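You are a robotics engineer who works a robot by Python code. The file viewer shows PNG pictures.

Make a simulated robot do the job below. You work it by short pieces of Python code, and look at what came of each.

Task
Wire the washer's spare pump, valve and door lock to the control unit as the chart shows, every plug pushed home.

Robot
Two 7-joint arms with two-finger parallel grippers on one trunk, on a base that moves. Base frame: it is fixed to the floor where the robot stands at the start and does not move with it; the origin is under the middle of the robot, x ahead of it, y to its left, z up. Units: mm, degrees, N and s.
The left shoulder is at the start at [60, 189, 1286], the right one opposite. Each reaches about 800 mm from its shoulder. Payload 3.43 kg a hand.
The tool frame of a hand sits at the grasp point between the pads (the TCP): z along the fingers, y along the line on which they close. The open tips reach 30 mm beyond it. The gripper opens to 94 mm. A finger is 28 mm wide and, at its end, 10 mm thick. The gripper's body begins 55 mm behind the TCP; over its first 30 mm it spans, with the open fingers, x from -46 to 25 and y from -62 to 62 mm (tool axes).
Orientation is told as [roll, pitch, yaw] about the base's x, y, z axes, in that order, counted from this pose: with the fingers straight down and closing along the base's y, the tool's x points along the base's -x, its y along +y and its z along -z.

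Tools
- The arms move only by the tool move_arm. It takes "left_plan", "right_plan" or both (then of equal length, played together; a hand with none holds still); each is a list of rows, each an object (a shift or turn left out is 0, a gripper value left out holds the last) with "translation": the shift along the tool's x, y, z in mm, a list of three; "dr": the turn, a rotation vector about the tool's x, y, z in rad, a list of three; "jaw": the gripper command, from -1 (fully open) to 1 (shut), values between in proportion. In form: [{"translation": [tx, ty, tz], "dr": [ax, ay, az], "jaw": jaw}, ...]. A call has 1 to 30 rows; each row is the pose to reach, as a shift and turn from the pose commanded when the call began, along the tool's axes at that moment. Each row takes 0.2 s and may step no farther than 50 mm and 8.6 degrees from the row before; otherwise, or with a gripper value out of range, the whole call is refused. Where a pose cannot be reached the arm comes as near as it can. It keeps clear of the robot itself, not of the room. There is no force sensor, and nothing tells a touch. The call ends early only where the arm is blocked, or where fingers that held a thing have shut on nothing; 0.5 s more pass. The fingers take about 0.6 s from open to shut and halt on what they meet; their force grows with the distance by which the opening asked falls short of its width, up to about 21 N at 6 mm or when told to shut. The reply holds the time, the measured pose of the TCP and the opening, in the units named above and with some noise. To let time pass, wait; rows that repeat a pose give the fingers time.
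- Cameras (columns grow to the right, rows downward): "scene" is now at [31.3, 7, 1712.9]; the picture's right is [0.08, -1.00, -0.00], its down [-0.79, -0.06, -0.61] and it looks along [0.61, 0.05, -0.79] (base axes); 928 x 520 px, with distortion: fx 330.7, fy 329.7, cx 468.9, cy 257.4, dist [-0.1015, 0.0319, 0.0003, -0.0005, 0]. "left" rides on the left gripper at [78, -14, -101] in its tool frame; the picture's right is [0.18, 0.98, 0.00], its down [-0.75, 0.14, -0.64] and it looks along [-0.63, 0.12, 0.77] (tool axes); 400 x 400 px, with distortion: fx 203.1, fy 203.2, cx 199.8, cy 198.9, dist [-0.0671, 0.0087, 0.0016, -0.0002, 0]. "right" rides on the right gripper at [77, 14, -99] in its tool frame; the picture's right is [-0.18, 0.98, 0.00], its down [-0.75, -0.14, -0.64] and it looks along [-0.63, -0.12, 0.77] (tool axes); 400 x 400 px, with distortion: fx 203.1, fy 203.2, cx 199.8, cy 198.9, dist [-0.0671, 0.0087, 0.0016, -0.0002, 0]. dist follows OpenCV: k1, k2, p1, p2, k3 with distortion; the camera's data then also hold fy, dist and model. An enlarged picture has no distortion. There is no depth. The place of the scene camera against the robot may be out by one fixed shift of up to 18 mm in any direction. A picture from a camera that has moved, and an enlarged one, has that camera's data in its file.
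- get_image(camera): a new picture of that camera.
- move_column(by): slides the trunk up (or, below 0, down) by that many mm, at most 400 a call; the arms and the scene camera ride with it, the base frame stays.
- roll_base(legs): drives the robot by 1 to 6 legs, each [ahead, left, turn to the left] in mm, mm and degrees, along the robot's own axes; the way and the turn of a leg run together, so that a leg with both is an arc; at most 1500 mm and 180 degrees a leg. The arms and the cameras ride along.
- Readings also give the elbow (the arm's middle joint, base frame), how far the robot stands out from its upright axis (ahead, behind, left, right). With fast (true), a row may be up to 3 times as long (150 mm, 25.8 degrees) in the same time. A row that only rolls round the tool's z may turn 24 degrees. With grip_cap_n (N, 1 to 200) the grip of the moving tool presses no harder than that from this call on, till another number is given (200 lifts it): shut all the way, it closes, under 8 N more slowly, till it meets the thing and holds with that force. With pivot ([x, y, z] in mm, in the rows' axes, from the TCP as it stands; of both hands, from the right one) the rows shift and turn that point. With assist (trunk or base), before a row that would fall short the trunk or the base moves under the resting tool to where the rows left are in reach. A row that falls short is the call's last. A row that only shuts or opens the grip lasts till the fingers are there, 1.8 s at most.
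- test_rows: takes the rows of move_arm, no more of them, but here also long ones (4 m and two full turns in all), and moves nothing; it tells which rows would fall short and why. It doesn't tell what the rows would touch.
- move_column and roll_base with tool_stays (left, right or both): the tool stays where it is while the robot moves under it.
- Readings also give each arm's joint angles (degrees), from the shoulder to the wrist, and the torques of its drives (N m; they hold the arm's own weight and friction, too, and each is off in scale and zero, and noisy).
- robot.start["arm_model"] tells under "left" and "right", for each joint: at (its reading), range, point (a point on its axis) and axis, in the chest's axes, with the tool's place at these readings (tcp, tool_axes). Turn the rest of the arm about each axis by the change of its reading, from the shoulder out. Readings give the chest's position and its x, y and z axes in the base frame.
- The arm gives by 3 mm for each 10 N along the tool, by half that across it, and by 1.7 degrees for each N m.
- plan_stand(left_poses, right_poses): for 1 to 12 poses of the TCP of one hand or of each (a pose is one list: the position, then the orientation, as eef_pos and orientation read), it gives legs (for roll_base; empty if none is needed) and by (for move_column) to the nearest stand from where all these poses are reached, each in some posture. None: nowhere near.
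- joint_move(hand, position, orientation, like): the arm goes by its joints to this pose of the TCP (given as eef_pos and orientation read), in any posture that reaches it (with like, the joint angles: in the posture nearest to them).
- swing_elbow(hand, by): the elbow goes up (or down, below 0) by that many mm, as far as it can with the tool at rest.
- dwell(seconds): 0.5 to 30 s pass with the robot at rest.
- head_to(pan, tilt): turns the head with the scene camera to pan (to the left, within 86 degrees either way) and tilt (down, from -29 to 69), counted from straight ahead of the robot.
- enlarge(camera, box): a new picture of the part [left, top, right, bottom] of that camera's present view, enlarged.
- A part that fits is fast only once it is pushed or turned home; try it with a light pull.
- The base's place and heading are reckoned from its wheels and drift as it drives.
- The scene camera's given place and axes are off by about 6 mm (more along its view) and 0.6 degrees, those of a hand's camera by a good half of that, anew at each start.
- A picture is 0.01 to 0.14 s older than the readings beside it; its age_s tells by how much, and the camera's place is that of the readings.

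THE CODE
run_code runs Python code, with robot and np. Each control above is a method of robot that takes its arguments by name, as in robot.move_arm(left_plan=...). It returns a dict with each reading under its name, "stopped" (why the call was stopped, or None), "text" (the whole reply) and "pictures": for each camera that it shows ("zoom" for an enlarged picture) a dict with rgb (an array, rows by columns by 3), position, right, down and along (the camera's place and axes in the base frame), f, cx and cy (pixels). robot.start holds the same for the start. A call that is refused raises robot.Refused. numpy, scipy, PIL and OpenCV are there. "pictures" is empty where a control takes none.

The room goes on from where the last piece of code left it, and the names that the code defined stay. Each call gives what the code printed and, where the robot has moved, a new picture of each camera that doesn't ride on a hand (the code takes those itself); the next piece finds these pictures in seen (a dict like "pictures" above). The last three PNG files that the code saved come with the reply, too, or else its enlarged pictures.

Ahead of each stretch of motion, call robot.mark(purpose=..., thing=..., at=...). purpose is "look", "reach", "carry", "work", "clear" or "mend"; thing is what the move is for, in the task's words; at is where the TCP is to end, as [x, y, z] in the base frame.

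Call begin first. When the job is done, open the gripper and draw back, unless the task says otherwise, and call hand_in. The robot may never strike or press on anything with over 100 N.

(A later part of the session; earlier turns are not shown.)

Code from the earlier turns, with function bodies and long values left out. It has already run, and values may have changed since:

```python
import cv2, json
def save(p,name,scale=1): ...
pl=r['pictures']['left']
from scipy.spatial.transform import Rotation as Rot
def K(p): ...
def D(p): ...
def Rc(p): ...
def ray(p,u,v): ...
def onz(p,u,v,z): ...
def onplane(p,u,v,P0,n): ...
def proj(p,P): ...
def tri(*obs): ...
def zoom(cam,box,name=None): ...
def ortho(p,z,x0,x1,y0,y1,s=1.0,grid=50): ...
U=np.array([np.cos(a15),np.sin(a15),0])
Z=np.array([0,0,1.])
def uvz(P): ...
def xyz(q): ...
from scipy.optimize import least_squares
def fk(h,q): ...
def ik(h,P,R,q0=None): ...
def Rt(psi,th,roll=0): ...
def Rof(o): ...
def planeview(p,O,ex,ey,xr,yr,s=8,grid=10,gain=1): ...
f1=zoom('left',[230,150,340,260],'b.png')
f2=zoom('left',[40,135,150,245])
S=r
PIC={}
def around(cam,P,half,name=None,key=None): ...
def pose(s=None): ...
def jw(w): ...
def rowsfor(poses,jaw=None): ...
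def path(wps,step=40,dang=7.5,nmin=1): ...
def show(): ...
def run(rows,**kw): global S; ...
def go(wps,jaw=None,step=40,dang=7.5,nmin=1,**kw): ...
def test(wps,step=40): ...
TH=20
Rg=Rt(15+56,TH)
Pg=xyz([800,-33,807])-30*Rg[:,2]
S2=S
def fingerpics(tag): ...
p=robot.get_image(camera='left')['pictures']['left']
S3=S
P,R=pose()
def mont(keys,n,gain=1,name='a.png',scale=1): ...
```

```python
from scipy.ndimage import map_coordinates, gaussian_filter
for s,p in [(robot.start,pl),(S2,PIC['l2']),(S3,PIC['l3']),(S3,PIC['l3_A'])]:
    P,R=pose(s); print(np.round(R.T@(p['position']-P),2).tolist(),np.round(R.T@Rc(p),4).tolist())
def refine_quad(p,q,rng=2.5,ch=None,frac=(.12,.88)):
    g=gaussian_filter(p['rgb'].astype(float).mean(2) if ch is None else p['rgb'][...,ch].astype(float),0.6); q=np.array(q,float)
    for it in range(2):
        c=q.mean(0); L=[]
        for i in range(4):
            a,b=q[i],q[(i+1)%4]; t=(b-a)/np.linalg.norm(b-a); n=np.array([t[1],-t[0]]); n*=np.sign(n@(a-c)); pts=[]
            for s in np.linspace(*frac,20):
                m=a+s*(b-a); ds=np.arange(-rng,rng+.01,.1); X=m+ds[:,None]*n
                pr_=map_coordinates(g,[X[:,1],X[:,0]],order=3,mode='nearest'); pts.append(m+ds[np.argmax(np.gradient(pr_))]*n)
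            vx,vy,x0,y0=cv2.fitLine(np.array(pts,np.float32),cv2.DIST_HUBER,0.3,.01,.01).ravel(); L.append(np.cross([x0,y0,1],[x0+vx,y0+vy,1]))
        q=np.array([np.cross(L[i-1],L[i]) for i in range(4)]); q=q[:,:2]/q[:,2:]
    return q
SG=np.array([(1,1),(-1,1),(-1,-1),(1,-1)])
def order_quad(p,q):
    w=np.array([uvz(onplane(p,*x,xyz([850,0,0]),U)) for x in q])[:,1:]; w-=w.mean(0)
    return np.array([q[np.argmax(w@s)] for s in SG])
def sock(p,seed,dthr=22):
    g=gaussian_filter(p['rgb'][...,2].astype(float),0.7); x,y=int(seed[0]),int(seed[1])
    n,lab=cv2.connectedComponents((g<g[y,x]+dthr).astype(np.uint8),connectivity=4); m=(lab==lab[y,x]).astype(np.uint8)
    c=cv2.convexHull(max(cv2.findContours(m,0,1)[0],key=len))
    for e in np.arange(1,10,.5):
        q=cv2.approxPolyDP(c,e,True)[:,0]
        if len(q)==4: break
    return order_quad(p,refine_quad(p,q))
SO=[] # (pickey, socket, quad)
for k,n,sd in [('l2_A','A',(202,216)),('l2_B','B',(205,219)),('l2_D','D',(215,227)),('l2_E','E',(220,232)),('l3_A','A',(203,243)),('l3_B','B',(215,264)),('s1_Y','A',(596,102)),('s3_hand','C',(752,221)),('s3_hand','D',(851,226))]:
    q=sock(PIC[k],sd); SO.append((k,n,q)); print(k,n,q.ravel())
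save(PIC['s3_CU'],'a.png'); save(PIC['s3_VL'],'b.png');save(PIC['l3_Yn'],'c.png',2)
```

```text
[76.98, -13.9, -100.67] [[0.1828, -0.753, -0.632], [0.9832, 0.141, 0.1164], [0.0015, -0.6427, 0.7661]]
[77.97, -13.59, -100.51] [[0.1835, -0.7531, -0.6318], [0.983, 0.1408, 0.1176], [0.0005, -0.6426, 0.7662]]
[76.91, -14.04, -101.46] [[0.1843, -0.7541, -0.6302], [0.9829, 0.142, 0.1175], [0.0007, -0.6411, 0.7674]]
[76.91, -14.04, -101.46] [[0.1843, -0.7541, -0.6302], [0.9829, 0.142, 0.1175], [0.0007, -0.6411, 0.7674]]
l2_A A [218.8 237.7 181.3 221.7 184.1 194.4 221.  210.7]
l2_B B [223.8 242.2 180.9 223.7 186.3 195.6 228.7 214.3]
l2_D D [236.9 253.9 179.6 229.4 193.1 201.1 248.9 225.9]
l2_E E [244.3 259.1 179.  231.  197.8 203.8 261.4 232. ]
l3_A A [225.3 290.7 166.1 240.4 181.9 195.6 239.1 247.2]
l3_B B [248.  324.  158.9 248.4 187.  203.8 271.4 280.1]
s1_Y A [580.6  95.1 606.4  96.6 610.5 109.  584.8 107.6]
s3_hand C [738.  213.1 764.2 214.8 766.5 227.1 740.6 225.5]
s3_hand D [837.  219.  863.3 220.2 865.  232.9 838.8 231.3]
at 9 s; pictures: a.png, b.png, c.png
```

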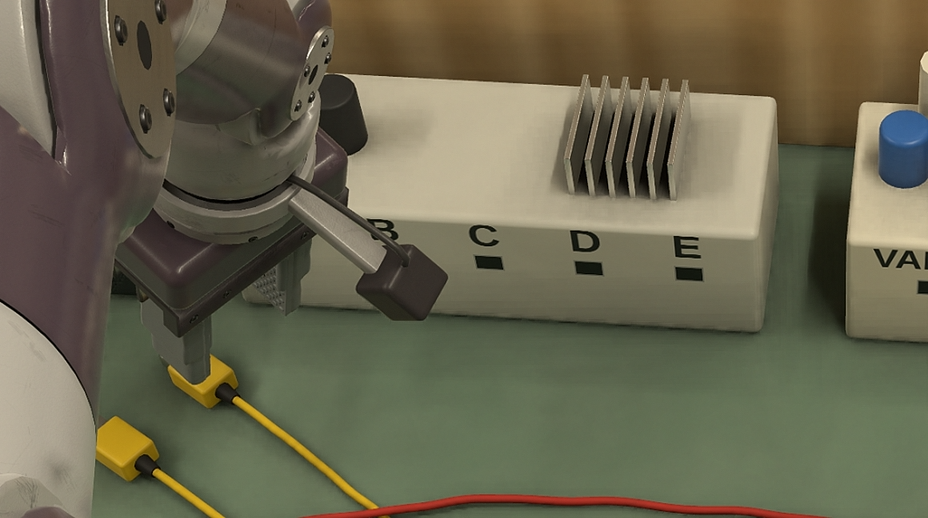

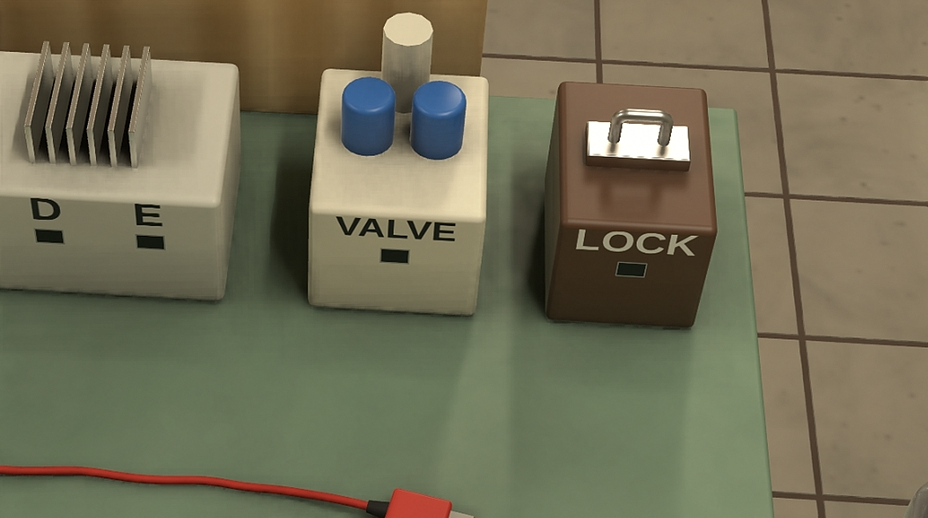

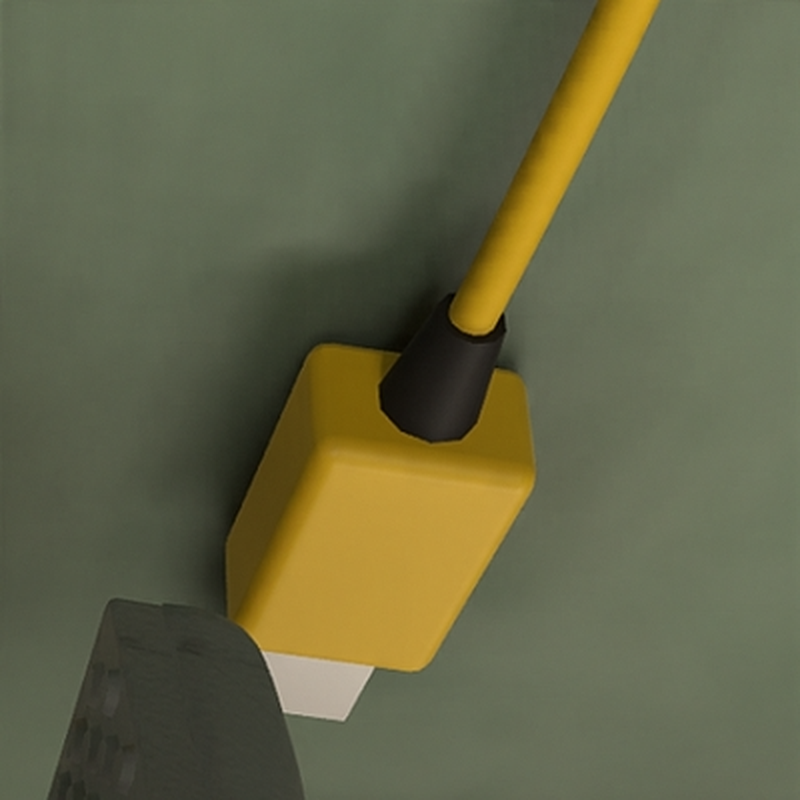

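```python
import itertools,time
from scipy.spatial import ConvexHull
def orth(M): u,_,vt=np.linalg.svd(M); return u@vt
TCp=np.array([77.6,-13.9,-100.9]); TCR=orth(np.array([[0.1835,0.983,0],[-0.7535,0.1407,-0.6423],[-0.6314,0.1178,0.7665]]).T)
def rv(w): return cv2.Rodrigues(np.asarray(w,float))[0]
def toolof(p): R=orth(Rc(p))@TCR.T; return p['position']-R@TCp,R
def cc(p,c):
    if '_R' not in p: p['_R']=orth(Rc(p))
    R=p['_R']; R2=R@rv(np.radians(c[3:])); q=dict(p); q['position']=p['position']+R@c[:3]; q['right'],q['down'],q['along']=R2.T; q['_R']=R2; return q
def pj(p,P):
    c=(np.atleast_2d(P)-p['position'])@p['_R']; return c[:,:2]/c[:,2:]*p['f']+[p['cx'],p['cy']]
def rays(p,uv):
    d=np.c_[(uv-[p['cx'],p['cy']])/p['f'],np.ones(len(uv))]@p['_R'].T; return d/np.linalg.norm(d,axis=1)[:,None]
def PR(x): return xyz(x[:3]),Rot.from_euler('xyz',[x[3],x[4],x[5]+15],degrees=True).as_matrix()
CORN=np.array(list(itertools.product([-1,1],repeat=3)))
def colness(rgb,c):
    f=rgb.astype(float); return {'Y':f[...,0]-f[...,2],'R':f[...,0]-f[...,1],'B':f[...,2]-f[...,0]}[c]
def sil_obs(p,P,R,dim,c,rng=5,skip=None):
    L,W,H,r=dim[:4]; inn=P+(CORN*(np.array([L,W,H])/2-r))@R.T; uv=pj(p,inn); hv=ConvexHull(uv).vertices; cen=uv.mean(0)
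    sc=p['f']/((P-p['position'])@p['_R'][:,2]); g=gaussian_filter(colness(p['rgb'],c),0.7); out=[]
    ax=pj(p,P+np.outer(np.linspace(-L/2,-L/2-25,26),R[:,0]))
    for i,j in zip(hv,np.roll(hv,-1)):
        if np.abs(CORN[i]-CORN[j]).sum()!=2: continue
        if skip and skip(CORN[i],CORN[j]): continue
        N=np.cross(inn[i]-p['position'],inn[j]-p['position']); N/=np.linalg.norm(N); sg=np.sign(N@(inn[i]-P)); N*=sg
        a,b=pj(p,np.array([inn[i],inn[j]])+r*N); ln=np.linalg.norm(b-a); t=(b-a)/ln; n=np.array([t[1],-t[0]]); n*=np.sign(n@(a-cen))
        for s in np.linspace(.06,.94,int(np.clip(ln/4,2,12))):
            m=a+s*(b-a)
            if np.linalg.norm(ax-m,axis=1).min()<5.5*sc: continue
            if not(rng<m[0]<g.shape[1]-rng and rng<m[1]<g.shape[0]-rng): continue
            ds=np.arange(-rng,rng+.01,.1); X=m+ds[:,None]*n; gr=-np.gradient(gaussian_filter(map_coordinates(g,[X[:,1],X[:,0]],order=1),5,mode='nearest'))*10; k=np.argmax(gr)
            if gr[k]>5 and 5<k<len(ds)-6: out.append((X[k,0],X[k,1],i,j,sg))
    return np.array(out)
def sil_res(p,P,R,dim,ob):
    L,W,H,r=dim[:4]; inn=P+(CORN*(np.array([L,W,H])/2-r))@R.T-p['position']; a=inn[ob[:,2].astype(int)]; b=inn[ob[:,3].astype(int)]
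    d=rays(p,ob[:,:2]); n=np.cross(d,b-a); n*=(ob[:,4]/np.linalg.norm(n,axis=1))[:,None]
    return (-(n*a).sum(1)-r)*p['f']/((P-p['position'])@p['_R'][:,2])
def tippt(P,R,dim,s): return P+R@np.array([dim[4],s*dim[5]/2,dim[6]/2])
h2=lambda u,v:((u-.5)/2,(v-.5)/2)
TO=[('l1_B','Bn',-1,h2(135,143)),('l1_B','Bn',1,h2(176,257)),('l1_B','Bf',-1,h2(309,628)),('l1_B','Bf',1,h2(353,713)),('l1_Y','Yn',1,h2(509,491)),('l1_Y','Yn',-1,h2(449,525)),
('l1_R','Rn',-1,h2(200,348)),('l1_R','Rn',1,h2(210,429)),('l2_Yf','Yf',-1,h2(418,576)),('l3_Yf','Yf',-1,h2(299,727)),('l3_Yf','Yf',1,h2(418,744)),('l3_Yn','Yn',1,h2(345,721)),
('s1_RB','Bn',1,(526,416)),('s1_RB','Bn',-1,(528,443)),('s1_RB','Bf',1,(507,296)),('s1_RB','Bf',-1,(513,320)),('s1_RB','Rn',1,(543,199)),('s1_RB','Rn',-1,(541,224)),('s1_RB','Rf',1,(512,104)),('s1_RB','Rf',-1,(508,126)),
('s1_Y','Yf',1,(466,205)),('s1_Y','Yf',-1,(485,191)),('s1_Y','Yn',1,(385,275)),('s1_Y','Yn',-1,(404,261))]
BO=[('l1_B','Bn'),('l1_B','Bf'),('l1_Y','Yn'),('l1_R','Rn'),('l2_Yf','Yf'),('l3_Yf','Yf'),('l3_Yn','Yn'),('s1_RB','Bn'),('s1_RB','Bf'),('s1_RB','Rn'),('s1_RB','Rf'),('s1_Y','Yf'),('s1_Y','Yn')]
FO=[('l0_fp',94.2,1,'f0',h2(419,322)),('l2_fp',69.9,1,'f0',(355,260)),('l3_fp',44.1,1,'f0',(333,268)),('l0_fm',94.2,-1,'f0',(178,110)),('l3_A',44.1,-1,'f0',h2(506,546)),('l2_D',69.9,-1,'f0',(280,208)),
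('l0_fp',94.2,1,'f1',(100.5,68)),('l2_fp',69.9,1,'f1',(186,104)),('l3_fp',44.1,1,'f1',(177,111)),('l0_fm',94.2,-1,'f1',(317,47)),('l2_fm',69.9,-1,'f1',(170,96)),('l3_fm',44.1,-1,'f1',(167,105)),
('l0_fp',94.2,1,'f2',(57.5,165.5)),('l2_fp',69.9,1,'f2',(123,272)),('l3_fp',44.1,1,'f2',(124,290)),('l0_fm',94.2,-1,'f2',(323,162))]
for k,n,sd in [('s3_CU','E',(689,274)),('s3_VL','V',(395,256)),('s3_VL','L',(631,269))]: SO.append((k,n,sock(PIC[k],sd,15)))
X=dict(l=np.zeros(6),s=np.zeros(6),dim=np.array([28,20,14,1.5,26,12,8.]),CU=np.array([850,-167,850,0,50.]),sd=np.array([13.,9.]),V=np.array([0,-387.,0]),L=np.array([0,-502.,0]),P=np.array([0,69.,0]),
 f0=np.array([14,18,0.]),f1=np.array([14,0.5,30.]),f2=np.array([-14,0.5,30.]),
 Yf=np.array([800,-33,809,0,0,56.]),Yn=np.array([754,-6,809,0,0,56.]),Bn=np.array([564,-414,809,0,0,-85.]),Bf=np.array([616,-405,809,0,0,-75.]),Rn=np.array([675,-420,809,0,0,-95.]),Rf=np.array([730,-405,809,0,0,-100.]))
def sockframe(X,n):
    u,v,z,yw,sp=X['CU']; R=Rot.from_euler('z',15+yw,degrees=True).as_matrix(); O=xyz([u,v,z])
    if n in 'ABCDE': return O+R[:,1]*sp*(2-'ABCDE'.index(n)),R
    return O+R@np.array([X[n][0],X[n][1]-v,X[n][2]]),R
def sockpts(X,n):
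    O,R=sockframe(X,n); return O+np.c_[np.zeros(4),SG*X['sd']/2]@R.T
SIL={}
def resid(X,parts=False):
    C={}
    def cam(k):
        if k not in C: C[k]=cc(PIC[k],X[k[0]])
        return C[k]
    prs={}
    def pr_(n):
        if n not in prs: prs[n]=PR(X[n])
        return prs[n]
    o={}
    for k,n,q in SO: o['S',k,n]=(pj(cam(k),sockpts(X,n))-q).ravel()/0.6
    for k,n,s,uv in TO: o['T',k,n,s]=(pj(cam(k),tippt(*pr_(n),X['dim'],s))[0]-uv)/(0.7 if k[0]=='l' else 1.2)
    for (k,n),ob in SIL.items(): o['B',k,n]=sil_res(cam(k),*pr_(n),X['dim'],ob)/(1.0 if k[0]=='l' else 1.5)
    for k,w,s,f,uv in FO:
        if '_T' not in PIC[k]: PIC[k]['_T']=toolof(PIC[k])
        P,R=PIC[k]['_T']; x=X[f]; o['F',k,f]=(pj(cam(k),P+R@np.array([x[0],s*(w/2+x[1]),x[2]]))[0]-uv)/(1.2 if f=='f0' else 2)
    o['pri']=np.r_[X['l']/[4,4,6,.35,.35,.35],X['s']/[12,12,14,.6,.6,.6],(X['f1']-[14,.5,30])/[2,1.5,1.5],(X['f2']-[-14,.5,30])/[2,1.5,1.5],(X['f1'][1:]-X['f2'][1:])/.4,(X['dim'][[3,6]]-[1.5,8])/[.5,.5],
       np.concatenate([X[n][[0,2]]/[3,.5] for n in 'VLP']),(X['P'][1]-69)/30,np.concatenate([X[n][3:5]/[1.5,10] for n in X if len(X[n])==6 and n[0] in 'YRB'])]
    return o if parts else np.concatenate(list(o.values()))
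def solve(keys=None):
    keys=keys or list(X); sz=np.cumsum([0]+[len(X[k]) for k in keys])
    def un(x): Y=dict(X); Y.update({k:x[a:b] for k,a,b in zip(keys,sz,sz[1:])}); return Y
    s=least_squares(lambda x:resid(un(x)),np.concatenate([X[k] for k in keys]),loss='soft_l1',x_scale='jac',max_nfev=25); X.update(un(s.x))
    sd=np.sqrt(np.diag(np.linalg.pinv(s.jac.T@s.jac))); return {k:sd[a:b] for k,a,b in zip(keys,sz,sz[1:])}
def C_(k): return cc(PIC[k],X[k[0]])
def upd(pairs,rng):
    for k,n in pairs: SIL[k,n]=sil_obs(C_(k),*PR(X[n]),X['dim'],n[0],rng)
np.set_printoptions(precision=2,suppress=True,linewidth=150)
t0=time.time(); sd=solve(); sd=solve(); print(time.time()-t0)
for k in X: print(k,X[k],sd[k])
```

```text
code18:82: RuntimeWarning: invalid value encountered in sqrt
  sd=np.sqrt(np.diag(np.linalg.pinv(s.jac.T@s.jac))); return {k:sd[a:b] for k,a,b in zip(keys,sz,sz[1:])}
5.163841009140015
l [ 5.52  0.12 -2.79  0.19 -0.11  0.2 ] [0.44 1.87 1.25 0.05 0.13 0.06]
s [-3.35  0.66 -4.83 -0.03 -0.26  0.05] [3.79 6.3  2.94 0.36 0.24 0.09]
dim [28.   20.   14.    1.5  23.62 11.74  8.  ] [ nan  nan  nan 0.5  0.77 0.14 0.5 ]
CU [ 851.84 -161.18  847.4    -0.05   49.86] [0.68 0.7  2.24 0.1  0.12]
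sd [13.02  9.06] [0.06 0.07]
V [   0.25 -380.38    0.02] [0.56 1.02 0.5 ]
L [   0.32 -495.08   -0.01] [0.62 1.39 0.49]
P [-0. 69. -0.] [ 3.  30.   0.5]
f0 [13.16 14.27 -3.74] [1.09 0.32 2.15]
f1 [12.23  0.84 26.91] [1.08 0.32 2.25]
f2 [-15.65   0.81  26.95] [1.24 0.39 2.25]
Yf [799.87 -21.92 810.8    0.13   2.52  57.66] [ 0.99  1.14  4.93  1.48 10.47  2.31]
Yn [750.95   3.22 810.85   0.49  -0.23  53.74] [ 2.02  1.51  5.01  1.62 10.    4.95]
Bn [ 560.87 -409.08  811.87   -0.26   -1.63  -83.14] [ 1.2   1.07  4.91  1.48 10.2   1.4 ]
Bf [ 611.75 -401.71  812.05   -0.41   -1.57  -73.85] [ 1.26  1.08  4.94  1.51 10.18  1.59]
Rn [ 669.52 -414.32  810.9     0.94   -3.09  -96.15] [ 1.32  1.23  5.15  1.58 10.71  1.31]
Rf [ 724.7  -399.47  805.95    0.21   -0.21  -97.62] [48.35  4.71 72.43  1.52 10.    3.86]
at 9 s; pictures: none, as the robot has not moved
```

```python
def draw(p,P,R,dim=None,scale=2,extra=None,gain=1.2):
    dim=X['dim'] if dim is None else dim
    im=cv2.resize(np.clip(p['rgb']*gain,0,255).astype(np.uint8),None,fx=scale,fy=scale,interpolation=cv2.INTER_CUBIC)
    def ln(a,b,c):
        a,b=np.round(((pj(p,np.array([a,b]))+.5)*scale-.5)*16).astype(int); cv2.line(im,tuple(a.tolist()),tuple(b.tolist()),c,1,cv2.LINE_AA,4)
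    L,W,H,r,xt,wt,ht=dim
    if P is not None:
      for pts,c in [(CORN*np.array([L,W,H])/2,(255,255,255)),(CORN*np.array([xt-L/2,wt,ht])/2+[(xt+L/2)/2,0,0],(0,255,255))]:
        Q=P+pts@R.T
        for i in range(8):
            for j in range(i):
                if np.abs(CORN[i]-CORN[j]).sum()==2: ln(Q[i],Q[j],c)
    for Q in extra or []:
        for i in range(len(Q)): ln(Q[i-1],Q[i],(255,0,255))
    return im
def crop(im,c,h=200):
    x=int(np.clip(c[0]-h,0,im.shape[1]-2*h)); y=int(np.clip(c[1]-h,0,im.shape[0]-2*h)); return im[y:y+2*h,x:x+2*h]
for rng in (9,5,3):
    upd(BO,rng); sd=solve()
for k in X: print(k,X[k],sd[k])
print({k:round(float(np.sqrt(np.mean(v**2))),1) for k,v in resid(X,True).items()})
mont([crop(draw(C_(k),*PR(X[n]),scale=1 if k[0]=='l' else 2),pj(C_(k),PR(X[n])[0])[0]*(1 if k[0]=='l' else 2)) for k,n in BO[:12]],4)
```

```text
l [ 4.95 -6.16  2.5   0.09  0.23  0.19] [0.39 1.   0.79 0.04 0.11 0.06]
s [ 8.41 28.29  3.87  1.36 -1.02  0.02] [2.53 3.51 2.03 0.21 0.18 0.08]
dim [27.74 19.89 13.97  1.94 24.92 11.89  7.69] [0.15 0.09 0.22 0.24 0.17 0.14 0.39]
CU [ 853.39 -159.37  838.69   -0.02   50.04] [0.66 0.67 1.33 0.1  0.1 ]
sd [13.07  9.07] [0.06 0.07]
V [  -0.34 -379.46    0.  ] [0.56 0.8  0.49]
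L [  -0.53 -493.95   -0.04] [0.65 1.05 0.5 ]
P [ 0. 69.  0.] [ 3.  30.   0.5]
f0 [14.28 14.35  4.42] [0.86 0.3  1.26]
f1 [14.82  0.22 32.21] [0.85 0.28 1.38]
f2 [-12.5    0.14  32.21] [1.03 0.35 1.39]
Yf [800.06 -19.95 800.87  -0.17  -0.35  56.65] [0.29 0.61 1.27 0.4  0.6  0.2 ]
Yn [752.74   5.59 801.6    0.02   1.17  57.86] [0.23 0.65 1.44 0.53 0.55 0.23]
Bn [ 561.56 -408.8   800.22    5.65   -1.55  -83.2 ] [0.93 0.57 1.79 0.79 1.47 0.38]
Bf [ 612.35 -400.67  801.53   -0.11    0.03  -74.88] [0.93 0.59 1.81 0.78 1.07 0.37]
Rn [ 670.29 -412.6   802.24    0.62    0.98  -96.26] [0.99 0.66 1.84 1.12 0.88 0.57]
Rf [ 727.93 -397.67  796.25    0.17    6.38  -98.21] [5.06 0.71 7.25 1.48 2.23 1.53]
{('S', 'l2_A', 'A'): 1.3, ('S', 'l2_B', 'B'): 0.3, ('S', 'l2_D', 'D'): 0.2, ('S', 'l2_E', 'E'): 0.4, ('S', 'l3_A', 'A'): 0.5, ('S', 'l3_B', 'B'): 1.1, ('S', 's1_Y', 'A'): 0.7, ('S', 's3_hand', 'C'): 0.3, ('S', 's3_hand', 'D'): 0.5, ('S', 's3_CU', 'E'): 1.1, ('S', 's3_VL', 'V'): 0.4, ('S', 's3_VL', 'L'): 0.7, ('T', 'l1_B', 'Bn', -1): 1.8, ('T', 'l1_B', 'Bn', 1): 2.1, ('T', 'l1_B', 'Bf', -1): 0.8, ('T', 'l1_B', 'Bf', 1): 0.6, ('T', 'l1_Y', 'Yn', 1): 1.7, ('T', 'l1_Y', 'Yn', -1): 0.9, ('T', 'l1_R', 'Rn', -1): 0.3, ('T', 'l1_R', 'Rn', 1): 0.2, ('T', 'l2_Yf', 'Yf', -1): 1.5, ('T', 'l3_Yf', 'Yf', -1): 0.6, ('T', 'l3_Yf', 'Yf', 1): 0.6, ('T', 'l3_Yn', 'Yn', 1): 1.5, ('T', 's1_RB', 'Bn', 1): 0.7, ('T', 's1_RB', 'Bn', -1): 0.6, ('T', 's1_RB', 'Bf', 1): 0.4, ('T', 's1_RB', 'Bf', -1): 0.1, ('T', 's1_RB', 'Rn', 1): 0.9, ('T', 's1_RB', 'Rn', -1): 0.8, ('T', 's1_RB', 'Rf', 1): 0.4, ('T', 's1_RB', 'Rf', -1): 0.4, ('T', 's1_Y', 'Yf', 1): 0.3, ('T', 's1_Y', 'Yf', -1): 0.6, ('T', 's1_Y', 'Yn', 1): 0.3, ('T', 's1_Y', 'Yn', -1): 0.4, ('B', 'l1_B', 'Bn'): 0.8, ('B', 'l1_B', 'Bf'): 0.1, ('B', 'l1_Y', 'Yn'):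 0.9, ('B', 'l1_R', 'Rn'): 0.3, ('B', 'l2_Yf', 'Yf'): 0.9, ('B', 'l3_Yf', 'Yf'): 0.4, ('B', 'l3_Yn', 'Yn'): 0.5, ('B', 's1_RB', 'Bn'): 0.3, ('B', 's1_RB', 'Bf'): 0.2, ('B', 's1_RB', 'Rn'): 0.5, ('B', 's1_RB', 'Rf'): 0.2, ('B', 's1_Y', 'Yf'): 0.3, ('B', 's1_Y', 'Yn'): 0.5, ('F', 'l0_fp', 'f0'): 0.6, ('F', 'l2_fp', 'f0'): 0.6, ('F', 'l3_fp', 'f0'): 0.6, ('F', 'l0_fm', 'f0'): 0.1, ('F', 'l3_A', 'f0'): 0.1, ('F', 'l2_D', 'f0'): 0.1, ('F', 'l0_fp', 'f1'): 0.7, ('F', 'l2_fp', 'f1'): 0.2, ('F', 'l3_fp', 'f1'): 0.5, ('F', 'l0_fm', 'f1'): 0.9, ('F', 'l2_fm', 'f1'): 0.5, ('F', 'l3_fm', 'f1'): 0.6, ('F', 'l0_fp', 'f2'): 0.6, ('F', 'l2_fp', 'f2'): 0.8, ('F', 'l3_fp', 'f2'): 1.9, ('F', 'l0_fm', 'f2'): 0.7, 'pri': 1.0}
at 9 s; pictures: a.png
```

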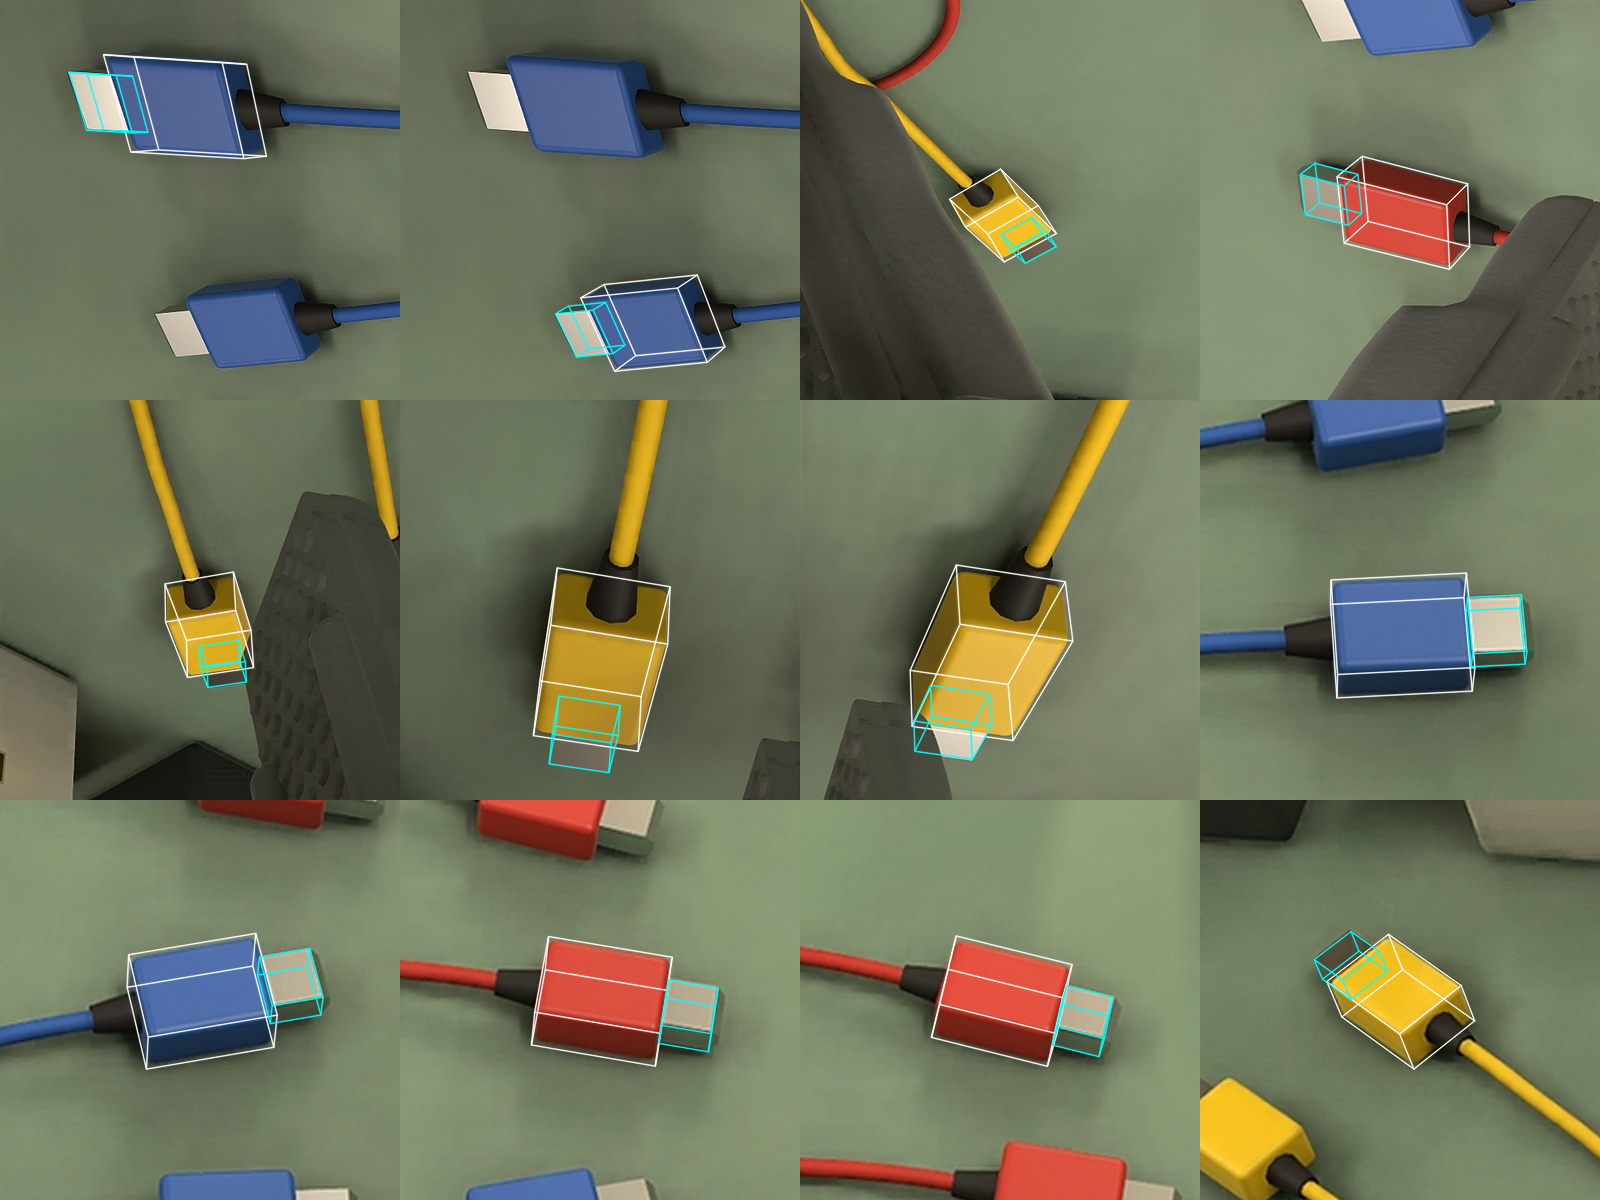

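```python
_resid0=resid
FLAT=['Yf','Yn','Bn','Bf','Rn','Rf']; X['zt']=np.array([804.])
def resid(X,parts=False):
    o=_resid0(X,True)
    o['pri2']=np.r_[np.concatenate([np.r_[X[n][2]-X['zt'],X[n][3:5]]/[.3,.4,.5] for n in FLAT]),(X['dim'][[0,1,2,5,6]]-[28,20,14,12,8])/.1,(X['CU'][4]-50)/.05,(X['sd']-[13,9])/.1]
    return o if parts else np.concatenate(list(o.values()))
del SIL['l1_B','Bn']; sd=solve()
for rng in (3,2.5): upd(BO,rng); sd=solve()
def rep(sd,thr=1.0):
    for k in sd: print(k,X[k],'+-',sd[k])
    print({k:round(float(np.sqrt(np.mean(v**2))),1) for k,v in resid(X,True).items() if np.sqrt(np.mean(v**2))>thr})
rep(sd)
for k in ['s1_Y','s2_DE','s3_CU']: print(PIC[k]['position'],PIC[k]['along'].tolist(),PIC[k]['right'].tolist())
```

```text
l [ 4.85 -6.75  3.05  0.07  0.28  0.16] +- [0.34 0.97 0.71 0.04 0.09 0.06]
s [ 4.23 24.09  1.18  1.09 -0.76 -0.01] +- [2.17 3.12 1.75 0.19 0.15 0.07]
dim [27.9  20.   14.04  2.11 24.9  11.94  7.95] +- [0.1  0.06 0.1  0.14 0.11 0.09 0.11]
CU [ 853.52 -159.14  838.02    0.02   50.03] +- [0.46 0.57 1.12 0.09 0.05]
sd [13.05  9.05] +- [0.05 0.06]
V [  -0.18 -379.7     0.01] +- [0.56 0.73 0.49]
L [  -0.3  -494.65   -0.03] +- [0.63 0.9  0.5 ]
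P [ 0. 69.  0.] +- [ 3.  30.   0.5]
f0 [14.33 14.35  5.19] +- [0.8  0.29 1.2 ]
f1 [14.92  0.2  32.88] +- [0.82 0.29 1.42]
f2 [-12.38   0.13  32.87] +- [1.02 0.36 1.43]
Yf [800.23 -19.57 799.98   0.04  -0.13  56.79] +- [0.24 0.5  1.16 0.28 0.36 0.18]
Yn [752.87   6.19 800.46  -0.02   0.73  57.84] +- [0.2  0.52 1.3  0.32 0.44 0.21]
Bn [ 561.09 -408.45  800.17   -0.01   -0.07  -83.32] +- [0.82 0.44 1.31 0.34 0.44 0.24]
Bf [ 612.59 -400.69  800.44    0.01    0.01  -74.85] +- [0.76 0.47 1.32 0.35 0.44 0.3 ]
Rn [ 670.93 -412.87  800.58    0.05    0.31  -96.72] +- [0.77 0.56 1.35 0.38 0.51 0.4 ]
Rf [ 724.76 -397.59  800.33    0.02    0.28 -101.91] +- [0.81 0.62 1.33 0.39 0.6  1.05]
zt [800.34] +- [1.29]
{('S', 'l2_A', 'A'): 1.4, ('S', 'l3_B', 'B'): 1.1, ('S', 's3_CU', 'E'): 1.3, ('T', 'l1_Y', 'Yn', 1): 2.0, ('T', 'l1_Y', 'Yn', -1): 1.1, ('T', 'l2_Yf', 'Yf', -1): 1.5, ('T', 's1_RB', 'Rf', -1): 1.6, ('F', 'l3_fp', 'f2'): 1.9}
[ 314.1 -311.1 1559.8] [0.5886, 0.1953, -0.7844] [0.3249, -0.9457, 0.0083]
[ 314.4 -310.5 1559.8] [0.5885, 0.195, -0.7847] [0.3249, -0.9457, 0.0086]
[ 314.9 -309.8 1559.8] [0.5882, 0.1947, -0.7849] [0.3249, -0.9457, 0.009]
at 9 s; pictures: none, as the robot has not moved
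```

```python
def pose(s=None):
    if s is not None: return np.array(s['left_eef_pos'],float),Rof(s['left_orientation'])
    if '_T' not in S: S['_T']=toolof(robot.get_image(camera='left')['pictures']['left'])
    return S['_T']
def around(cam,P,half,name=None,key=None):
    p=cc(robot.get_image(camera=cam)['pictures'][cam],X.get(cam[0],np.zeros(6)))
    u,v=proj(p,P)[0]; H,W=p['rgb'].shape[:2]; hx=half; hy=half*H/W
    u=np.clip(u,hx,W-hx); v=np.clip(v,hy,H-hy)
    z=zoom(cam,[u-hx,v-hy,u+hx,v+hy],name)
    if key: PIC[key]=z
    return z
def grasp_pose(n,clear=2.0,xf=10.5,th=None):
    P,Rp=PR(X[n]); R=Rt(15+X[n][5],th or TH); f=np.array([np.cos(np.radians(15+X[n][5])),np.sin(np.radians(15+X[n][5])),0])
    c1=R@(X['f1']*[1,0,1]); c2=R@(X['f2']*[1,0,1])
    return P+f*(xf-c2@f)+Z*(-7+clear-c1[2]),R
Pg,Rg=grasp_pose('Yf',3.0); print(uvz(Pg),uvz(pose()[0]))
robot.mark(purpose='reach',thing='yellow lead, first plug',at=Pg.tolist())
go([(Pg-25*Rg[:,2],Rg),(Pg,Rg)],step=18)
print(uvz(pose()[0]))
p=robot.get_image(camera='left')['pictures']['left']; save(p,'a.png',2)
around('left',PR(X['Yf'])[0],34,'b.png','l4_Yf');around('left',PR(X['Yn'])[0],34,None,'l4_Yn')
for n in 'ABP': around('left',sockframe(X,n)[0],34,None,'l4_'+n)
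mont([draw(C_('l4_'+n),*PR(X[n]),scale=1) for n in ('Yf','Yn')]+[draw(C_('l4_'+n),None,None,scale=1,extra=[sockpts(X,n)]) for n in 'ABP'],3,name='c.png')
```

```text
[793.46 -29.93 831.98] [780.36 -60.34 891.21]
t 10.9 stop None uvz [796.22 -30.1  834.19] ori [-0.2, -20.3, 71.8] w 44.2 
   q [13.6, 61.8, 17.1, 59.1, -29.1, 30.4, 67.4] tq [-1.56, -16.02, -7.0, -3.68, -0.26, -0.15, 0.1] chest [291.4, -327.2, 1133.0]
[796.22 -30.1  834.19]
at 11 s; pictures: scene, a.png, b.png, c.png
```

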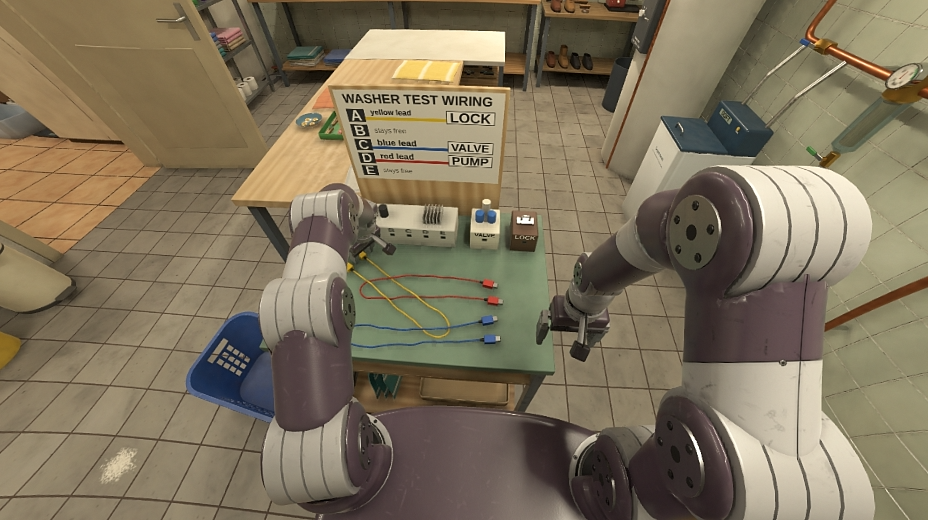

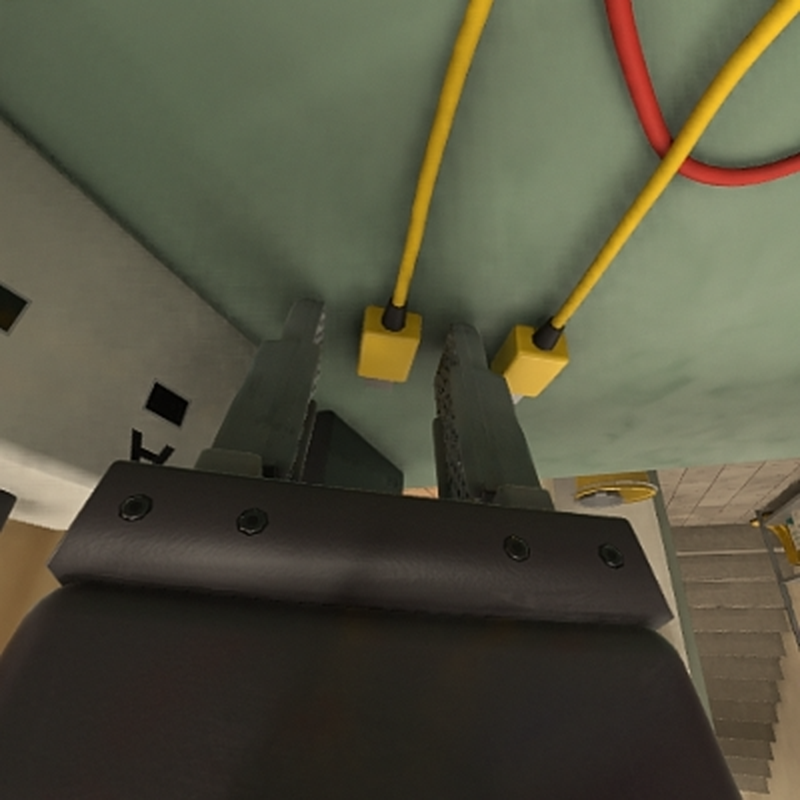

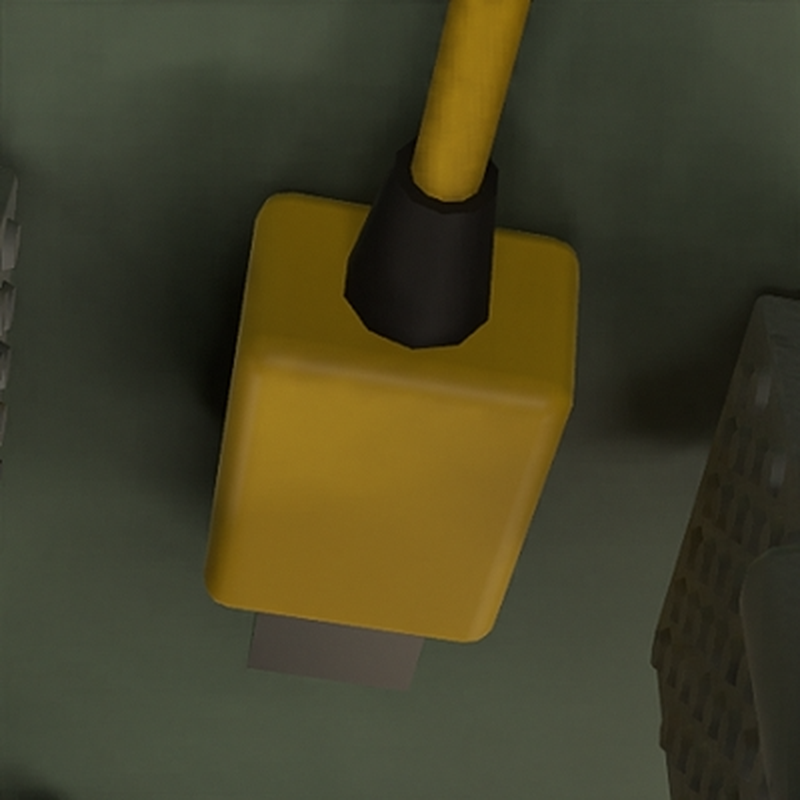

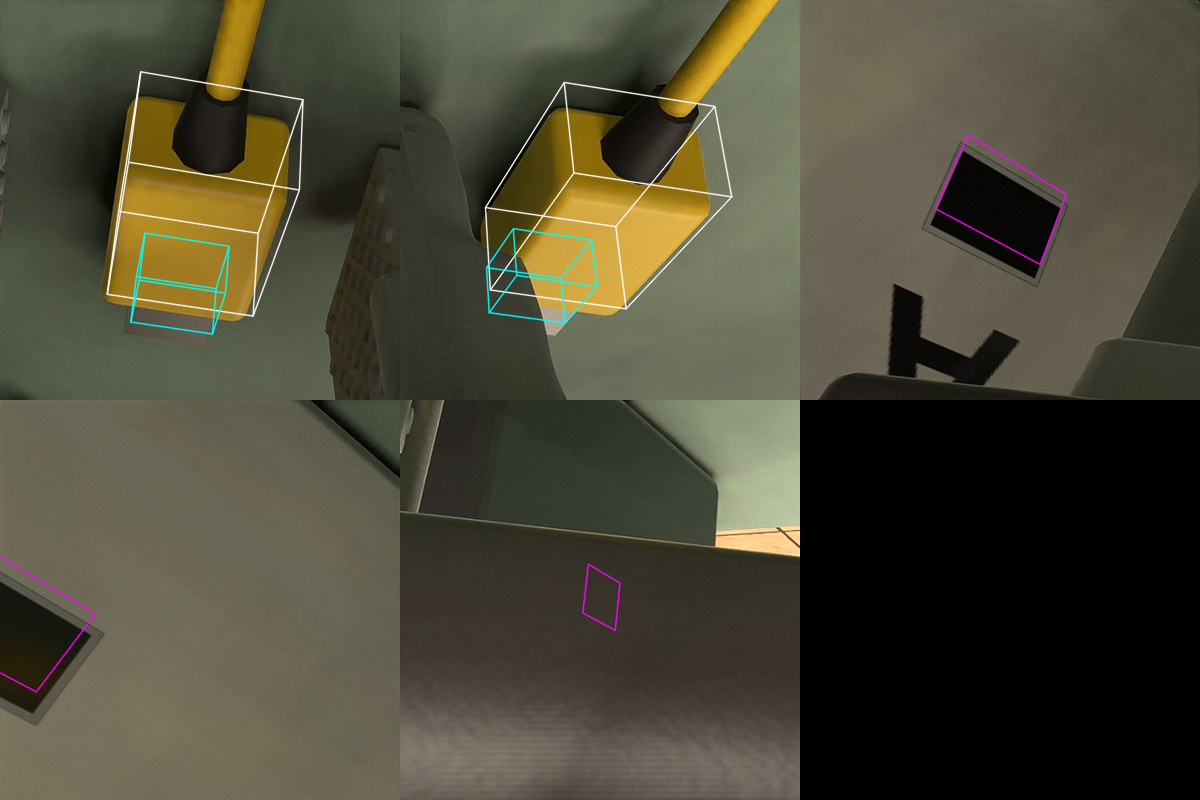

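```python
print(uvz(S['left_eef_pos']),S['left_orientation'],uvz(pose()[0]),Rot.from_matrix(pose()[1]@np.diag([-1,1,-1.])).as_euler('xyz',degrees=True),PIC['l4_Yf']['age_s'])
def fkpose(s):
    p,r,_=fk('left',s['left_joint angles']); A=np.array(s['chest axes']).T; return np.array(s['chest position'])+A@p,A@r
for s,p in [(robot.start,pl),(S2,PIC['l2']),(S3,PIC['l3']),(S,PIC['l4_A'])]:
    print(uvz(s['left_eef_pos']),uvz(toolof(p)[0]),uvz(fkpose(s)[0]))
print(S['text']); print(S['pictures'].keys()); print(robot.get_image(camera='left')['taken'])
```

```text
[795.5  -30.53 834.2 ] [-0.2, -20.3, 71.8] [796.22 -30.1  834.19] [ -0.19 -20.27  71.79] 0.056
[ 410.57   41.66 1148.2 ] [ 411.22   41.29 1148.01] [ 410.48   43.2  1150.17]
[ 696.66 -161.41  945.6 ] [ 696.35 -161.26  945.17] [ 694.49 -160.34  945.24]
[780.01 -60.54 890.6 ] [780.36 -60.34 891.21] [778.98 -59.54 894.01]
[795.5  -30.53 834.2 ] [796.22 -30.1  834.19] [793.61 -30.25 836.51]
time_s: 10.9
left_eef_pos: [776.3, 176.4, 834.2]
left_orientation: [-0.2, -20.3, 71.8]
left_width: 44.2
left_joint angles: [13.6, 61.8, 17.1, 59.1, -29.1, 30.4, 67.4]
left_joint torques: [-1.56, -16.02, -7.0, -3.68, -0.26, -0.15, 0.1]
left_elbow: [581.5, 4.9, 1200.4]
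right_eef_pos: [641.7, -403.6, 957.6]
right_orientation: [-0.1, 0.1, 14.4]
right_width: 94.0
right_joint angles: [-6.0, 2.3, 33.9, 122.0, 1.2, 22.1, 4.9]
right_joint torques: [-0.05, -7.48, -6.88, -3.28, 0.07, -0.02, 0.04]
right_elbow: [525.9, -458.7, 1398.0]
left joints allow a turn about the tool's z of: [240.0, -110.0]
trunk travel left (down, up): [-703.0, 287.0]
robot x, y, heading: [302.2, -335.5, 14.3]
stands out: [630.0, 265.0, 413.0, 258.0]
chest position: [291.4, -327.2, 1133.0]
chest axes: [[0.9684, 0.2494, 0.0064], [-0.2493, 0.9684, -0.0085], [-0.0083, 0.0067, 0.9999]]
head pan, tilt: [4.5, 52.0]
dict_keys([])
at 11 s; pictures: none, as the robot has not moved
```

```python
def corr(X,k): return X[k[0]]+X.get('e_'+k.split('_')[0],0)
def C_(k): return cc(PIC[k],corr(X,k))
def resid(X,parts=False,only=None):
    C={}; prs={}; o={}
    def cam(k):
        if k not in C: C[k]=cc(PIC[k],corr(X,k))
        return C[k]
    def pr_(n):
        if n not in prs: prs[n]=PR(X[n])
        return prs[n]
    for k,n,q in SO: o['S',k,n]=np.nan_to_num((pj(cam(k),sockpts(X,n))-q).ravel())/0.4
    for k,n,s,uv in TO: o['T',k,n,s]=(pj(cam(k),tippt(*pr_(n),X['dim'],s))[0]-uv)/(0.7 if k[0]=='l' else 1.2)
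    for (k,n),ob in SIL.items(): o['B',k,n]=sil_res(cam(k),*pr_(n),X['dim'],ob)/(1.0 if k[0]=='l' else 1.5)
    for k,w,s,f,uv in FO:
        if '_T' not in PIC[k]: PIC[k]['_T']=toolof(PIC[k])
        P,R=PIC[k]['_T']; x=X[f]; o['F',k,f]=(pj(cc(PIC[k],X['l']),P+R@np.array([x[0],s*(w/2+x[1]),x[2]]))[0]-uv)/(1.2 if f=='f0' else 2)
    o['pri']=np.r_[X['l']/[4,4,6,.35,.35,.35],X['s']/[12,12,14,.6,.6,.6],(X['f1']-[14,.5,30])/[1.5,1.5,1.5],(X['f2']-[-14,.5,30])/[1.5,1.5,1.5],(X['f1'][1:]-X['f2'][1:])/.4,(X['dim'][[3,6]]-[2,8])/[.3,.5],
       np.concatenate([X[n][[0,2]]/[3,.5] for n in 'VLP']),(X['P'][1]-69)/30]
    o['pri2']=np.r_[np.concatenate([np.r_[X[n][2]-X['zt'],X[n][3:5]]/[.3,.4,.5] for n in FLAT]),(X['dim'][[0,1,2,5,6]]-[28,20,14,12,8])/.1,(X['CU'][4]-50)/.05,(X['sd']-[13,9])/.1]
    o['pe']=np.concatenate([X[k]/[.9,.9,.9,.15,.15,.15] for k in X if k.startswith('e_')])
    return o if parts else np.concatenate(list(o.values()))
for t in ['l1','l2','l3','l4','s1','s3']: X['e_'+t]=np.zeros(6)
SO.append(('l4_A','A',sock(PIC['l4_A'],(198,213))))
TO+= [('l4_Yf','Yf',-1,h2(247,666)),('l4_Yf','Yf',1,h2(411,690)),('l4_Yn','Yn',1,(155,336))]
sd=solve()
upd([('l4_Yf','Yf')],4); sd=solve(); BO.append(('l4_Yf','Yf')); upd(BO,2.5); sd=solve(); rep(sd,.8)
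```

```text
l [ 5.71 -3.71 -1.29 -0.04 -0.06  0.1 ] +- [0.46 1.09 1.39 0.12 0.15 0.07]
s [-1.29  7.11 -3.82  0.25 -0.34  0.01] +- [3.19 4.01 2.31 0.25 0.22 0.16]
dim [27.96 19.98 14.01  2.08 25.   11.94  7.95] +- [0.08 0.05 0.08 0.11 0.1  0.08 0.11]
CU [ 852.55 -161.17  843.87   -0.05   50.02] +- [1.01 1.02 1.51 0.16 0.05]
sd [13.05  9.05] +- [0.03 0.03]
V [   0.51 -380.98    0.05] +- [0.57 1.07 0.5 ]
L [   0.82 -495.93   -0.01] +- [0.71 1.19 0.5 ]
P [ 0. 69.  0.] +- [ 3.  30.   0.5]
f0 [14.62 14.35 -0.22] +- [1.12 0.32 1.52]
f1 [14.03  0.7  29.6 ] +- [0.93 0.28 1.09]
f2 [-13.78   0.66  29.62] +- [0.99 0.35 1.09]
Yf [799.63 -21.84 806.02  -0.02   0.17  56.68] +- [0.96 1.01 1.52 0.22 0.28 0.18]
Yn [752.67   4.53 806.13  -0.05   0.65  57.72] +- [0.95 1.   1.52 0.31 0.36 0.22]
Bn [ 561.54 -408.53  806.03   -0.03   -0.02  -83.39] +- [1.39 0.96 1.54 0.35 0.43 0.27]
Bf [ 613.22 -401.    806.06   -0.04    0.02  -74.93] +- [1.37 0.94 1.55 0.37 0.44 0.32]
Rn [ 671.82 -413.45  806.1     0.08    0.2   -96.72] +- [1.4  0.96 1.55 0.4  0.46 0.41]
Rf [ 724.73 -398.48  806.06    0.02    0.25 -101.94] +- [1.37 0.99 1.56 0.4  0.58 1.04]
zt [806.07] +- [1.53]
e_l1 [ 0.62  0.32  0.17 -0.03  0.08 -0.06] +- [0.96 0.77 0.68 0.12 0.12 0.12]
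e_l2 [-0.14 -0.02  0.25  0.02 -0.07 -0.02] +- [0.68 0.67 0.55 0.11 0.11 0.09]
e_l3 [-0.21  0.48 -0.01  0.   -0.03  0.02] +- [0.62 0.69 0.57 0.11 0.11 0.09]
e_l4 [ 0.43 -1.05 -0.93  0.01  0.02  0.  ] +- [0.66 0.73 0.59 0.12 0.12 0.1 ]
e_s1 [ 0.09  0.05 -0.34  0.   -0.02  0.05] +- [0.88 0.87 0.93 0.11 0.11 0.13]
e_s3 [-0.1  -0.01  0.32  0.01 -0.   -0.05] +- [0.88 0.87 0.92 0.11 0.11 0.13]
{('T', 'l1_Y', 'Yn', 1): 0.8, ('T', 's1_RB', 'Rn', -1): 1.3, ('T', 's1_RB', 'Rf', -1): 1.4, ('T', 's1_Y', 'Yf', -1): 0.9, ('T', 'l4_Yf', 'Yf', 1): 1.0, ('T', 'l4_Yn', 'Yn', 1): 0.9, ('F', 'l0_fp', 'f0'): 1.0, ('F', 'l2_fp', 'f2'): 0.8, ('F', 'l3_fp', 'f2'): 1.9}
at 11 s; pictures: none, as the robot has not moved
```

```python
def truetool(k):
    p=C_(k); Rl=TCR@rv(np.radians(X['l'][3:])); tl=TCp+TCR@X['l'][:3]; R=p['_R']@Rl.T; return p['position']-R@tl,R
def eul(R): return Rot.from_matrix(R).as_euler('xyz',degrees=True)
def fingers_vs(k,n):
    P,R=truetool(k); Pp,Rp=PR(X[n])
    print('rear',Rp.T@(P+R@[14,0,29.7]-Pp),'front',Rp.T@(P+R@[-14,0,29.7]-Pp),'ori',eul(Rp.T@R@np.diag([-1,1,-1.])))
fingers_vs('l4_Yf','Yf'); print(uvz(truetool('l4_Yf')[0]))
```

```text
rear [-12.99  -1.58  -5.07] front [13.24 -1.53  4.7 ] ori [ -0.16 -20.43   0.12]
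[795.29 -31.15 833.7 ]
at 11 s; pictures: none, as the robot has not moved
```

```python
P,R=pose(); Pp,Rp=PR(X['Yf']); P1=P+Rp@[-2.6,1.5,-0.3]
run(rowsfor([(P1,R)]*3,[jw(36),jw(27),1]))
around('left',PR(X['Yf'])[0],34,'b.png','l5_Yf')
around('left',sockframe(X,'A')[0],34,None,'l5_A');
```

```text
t 12.4 stop None uvz [792.29 -32.37 833.07] ori [-0.3, -20.8, 71.8] w 18.9 
   q [13.4, 60.9, 18.2, 59.9, -30.9, 29.5, 69.3] tq [-1.63, -15.81, -7.05, -3.4, 0.0, -0.13, 0.06] chest [291.3, -327.4, 1133.0]
at 12 s; pictures: scene, b.png
```

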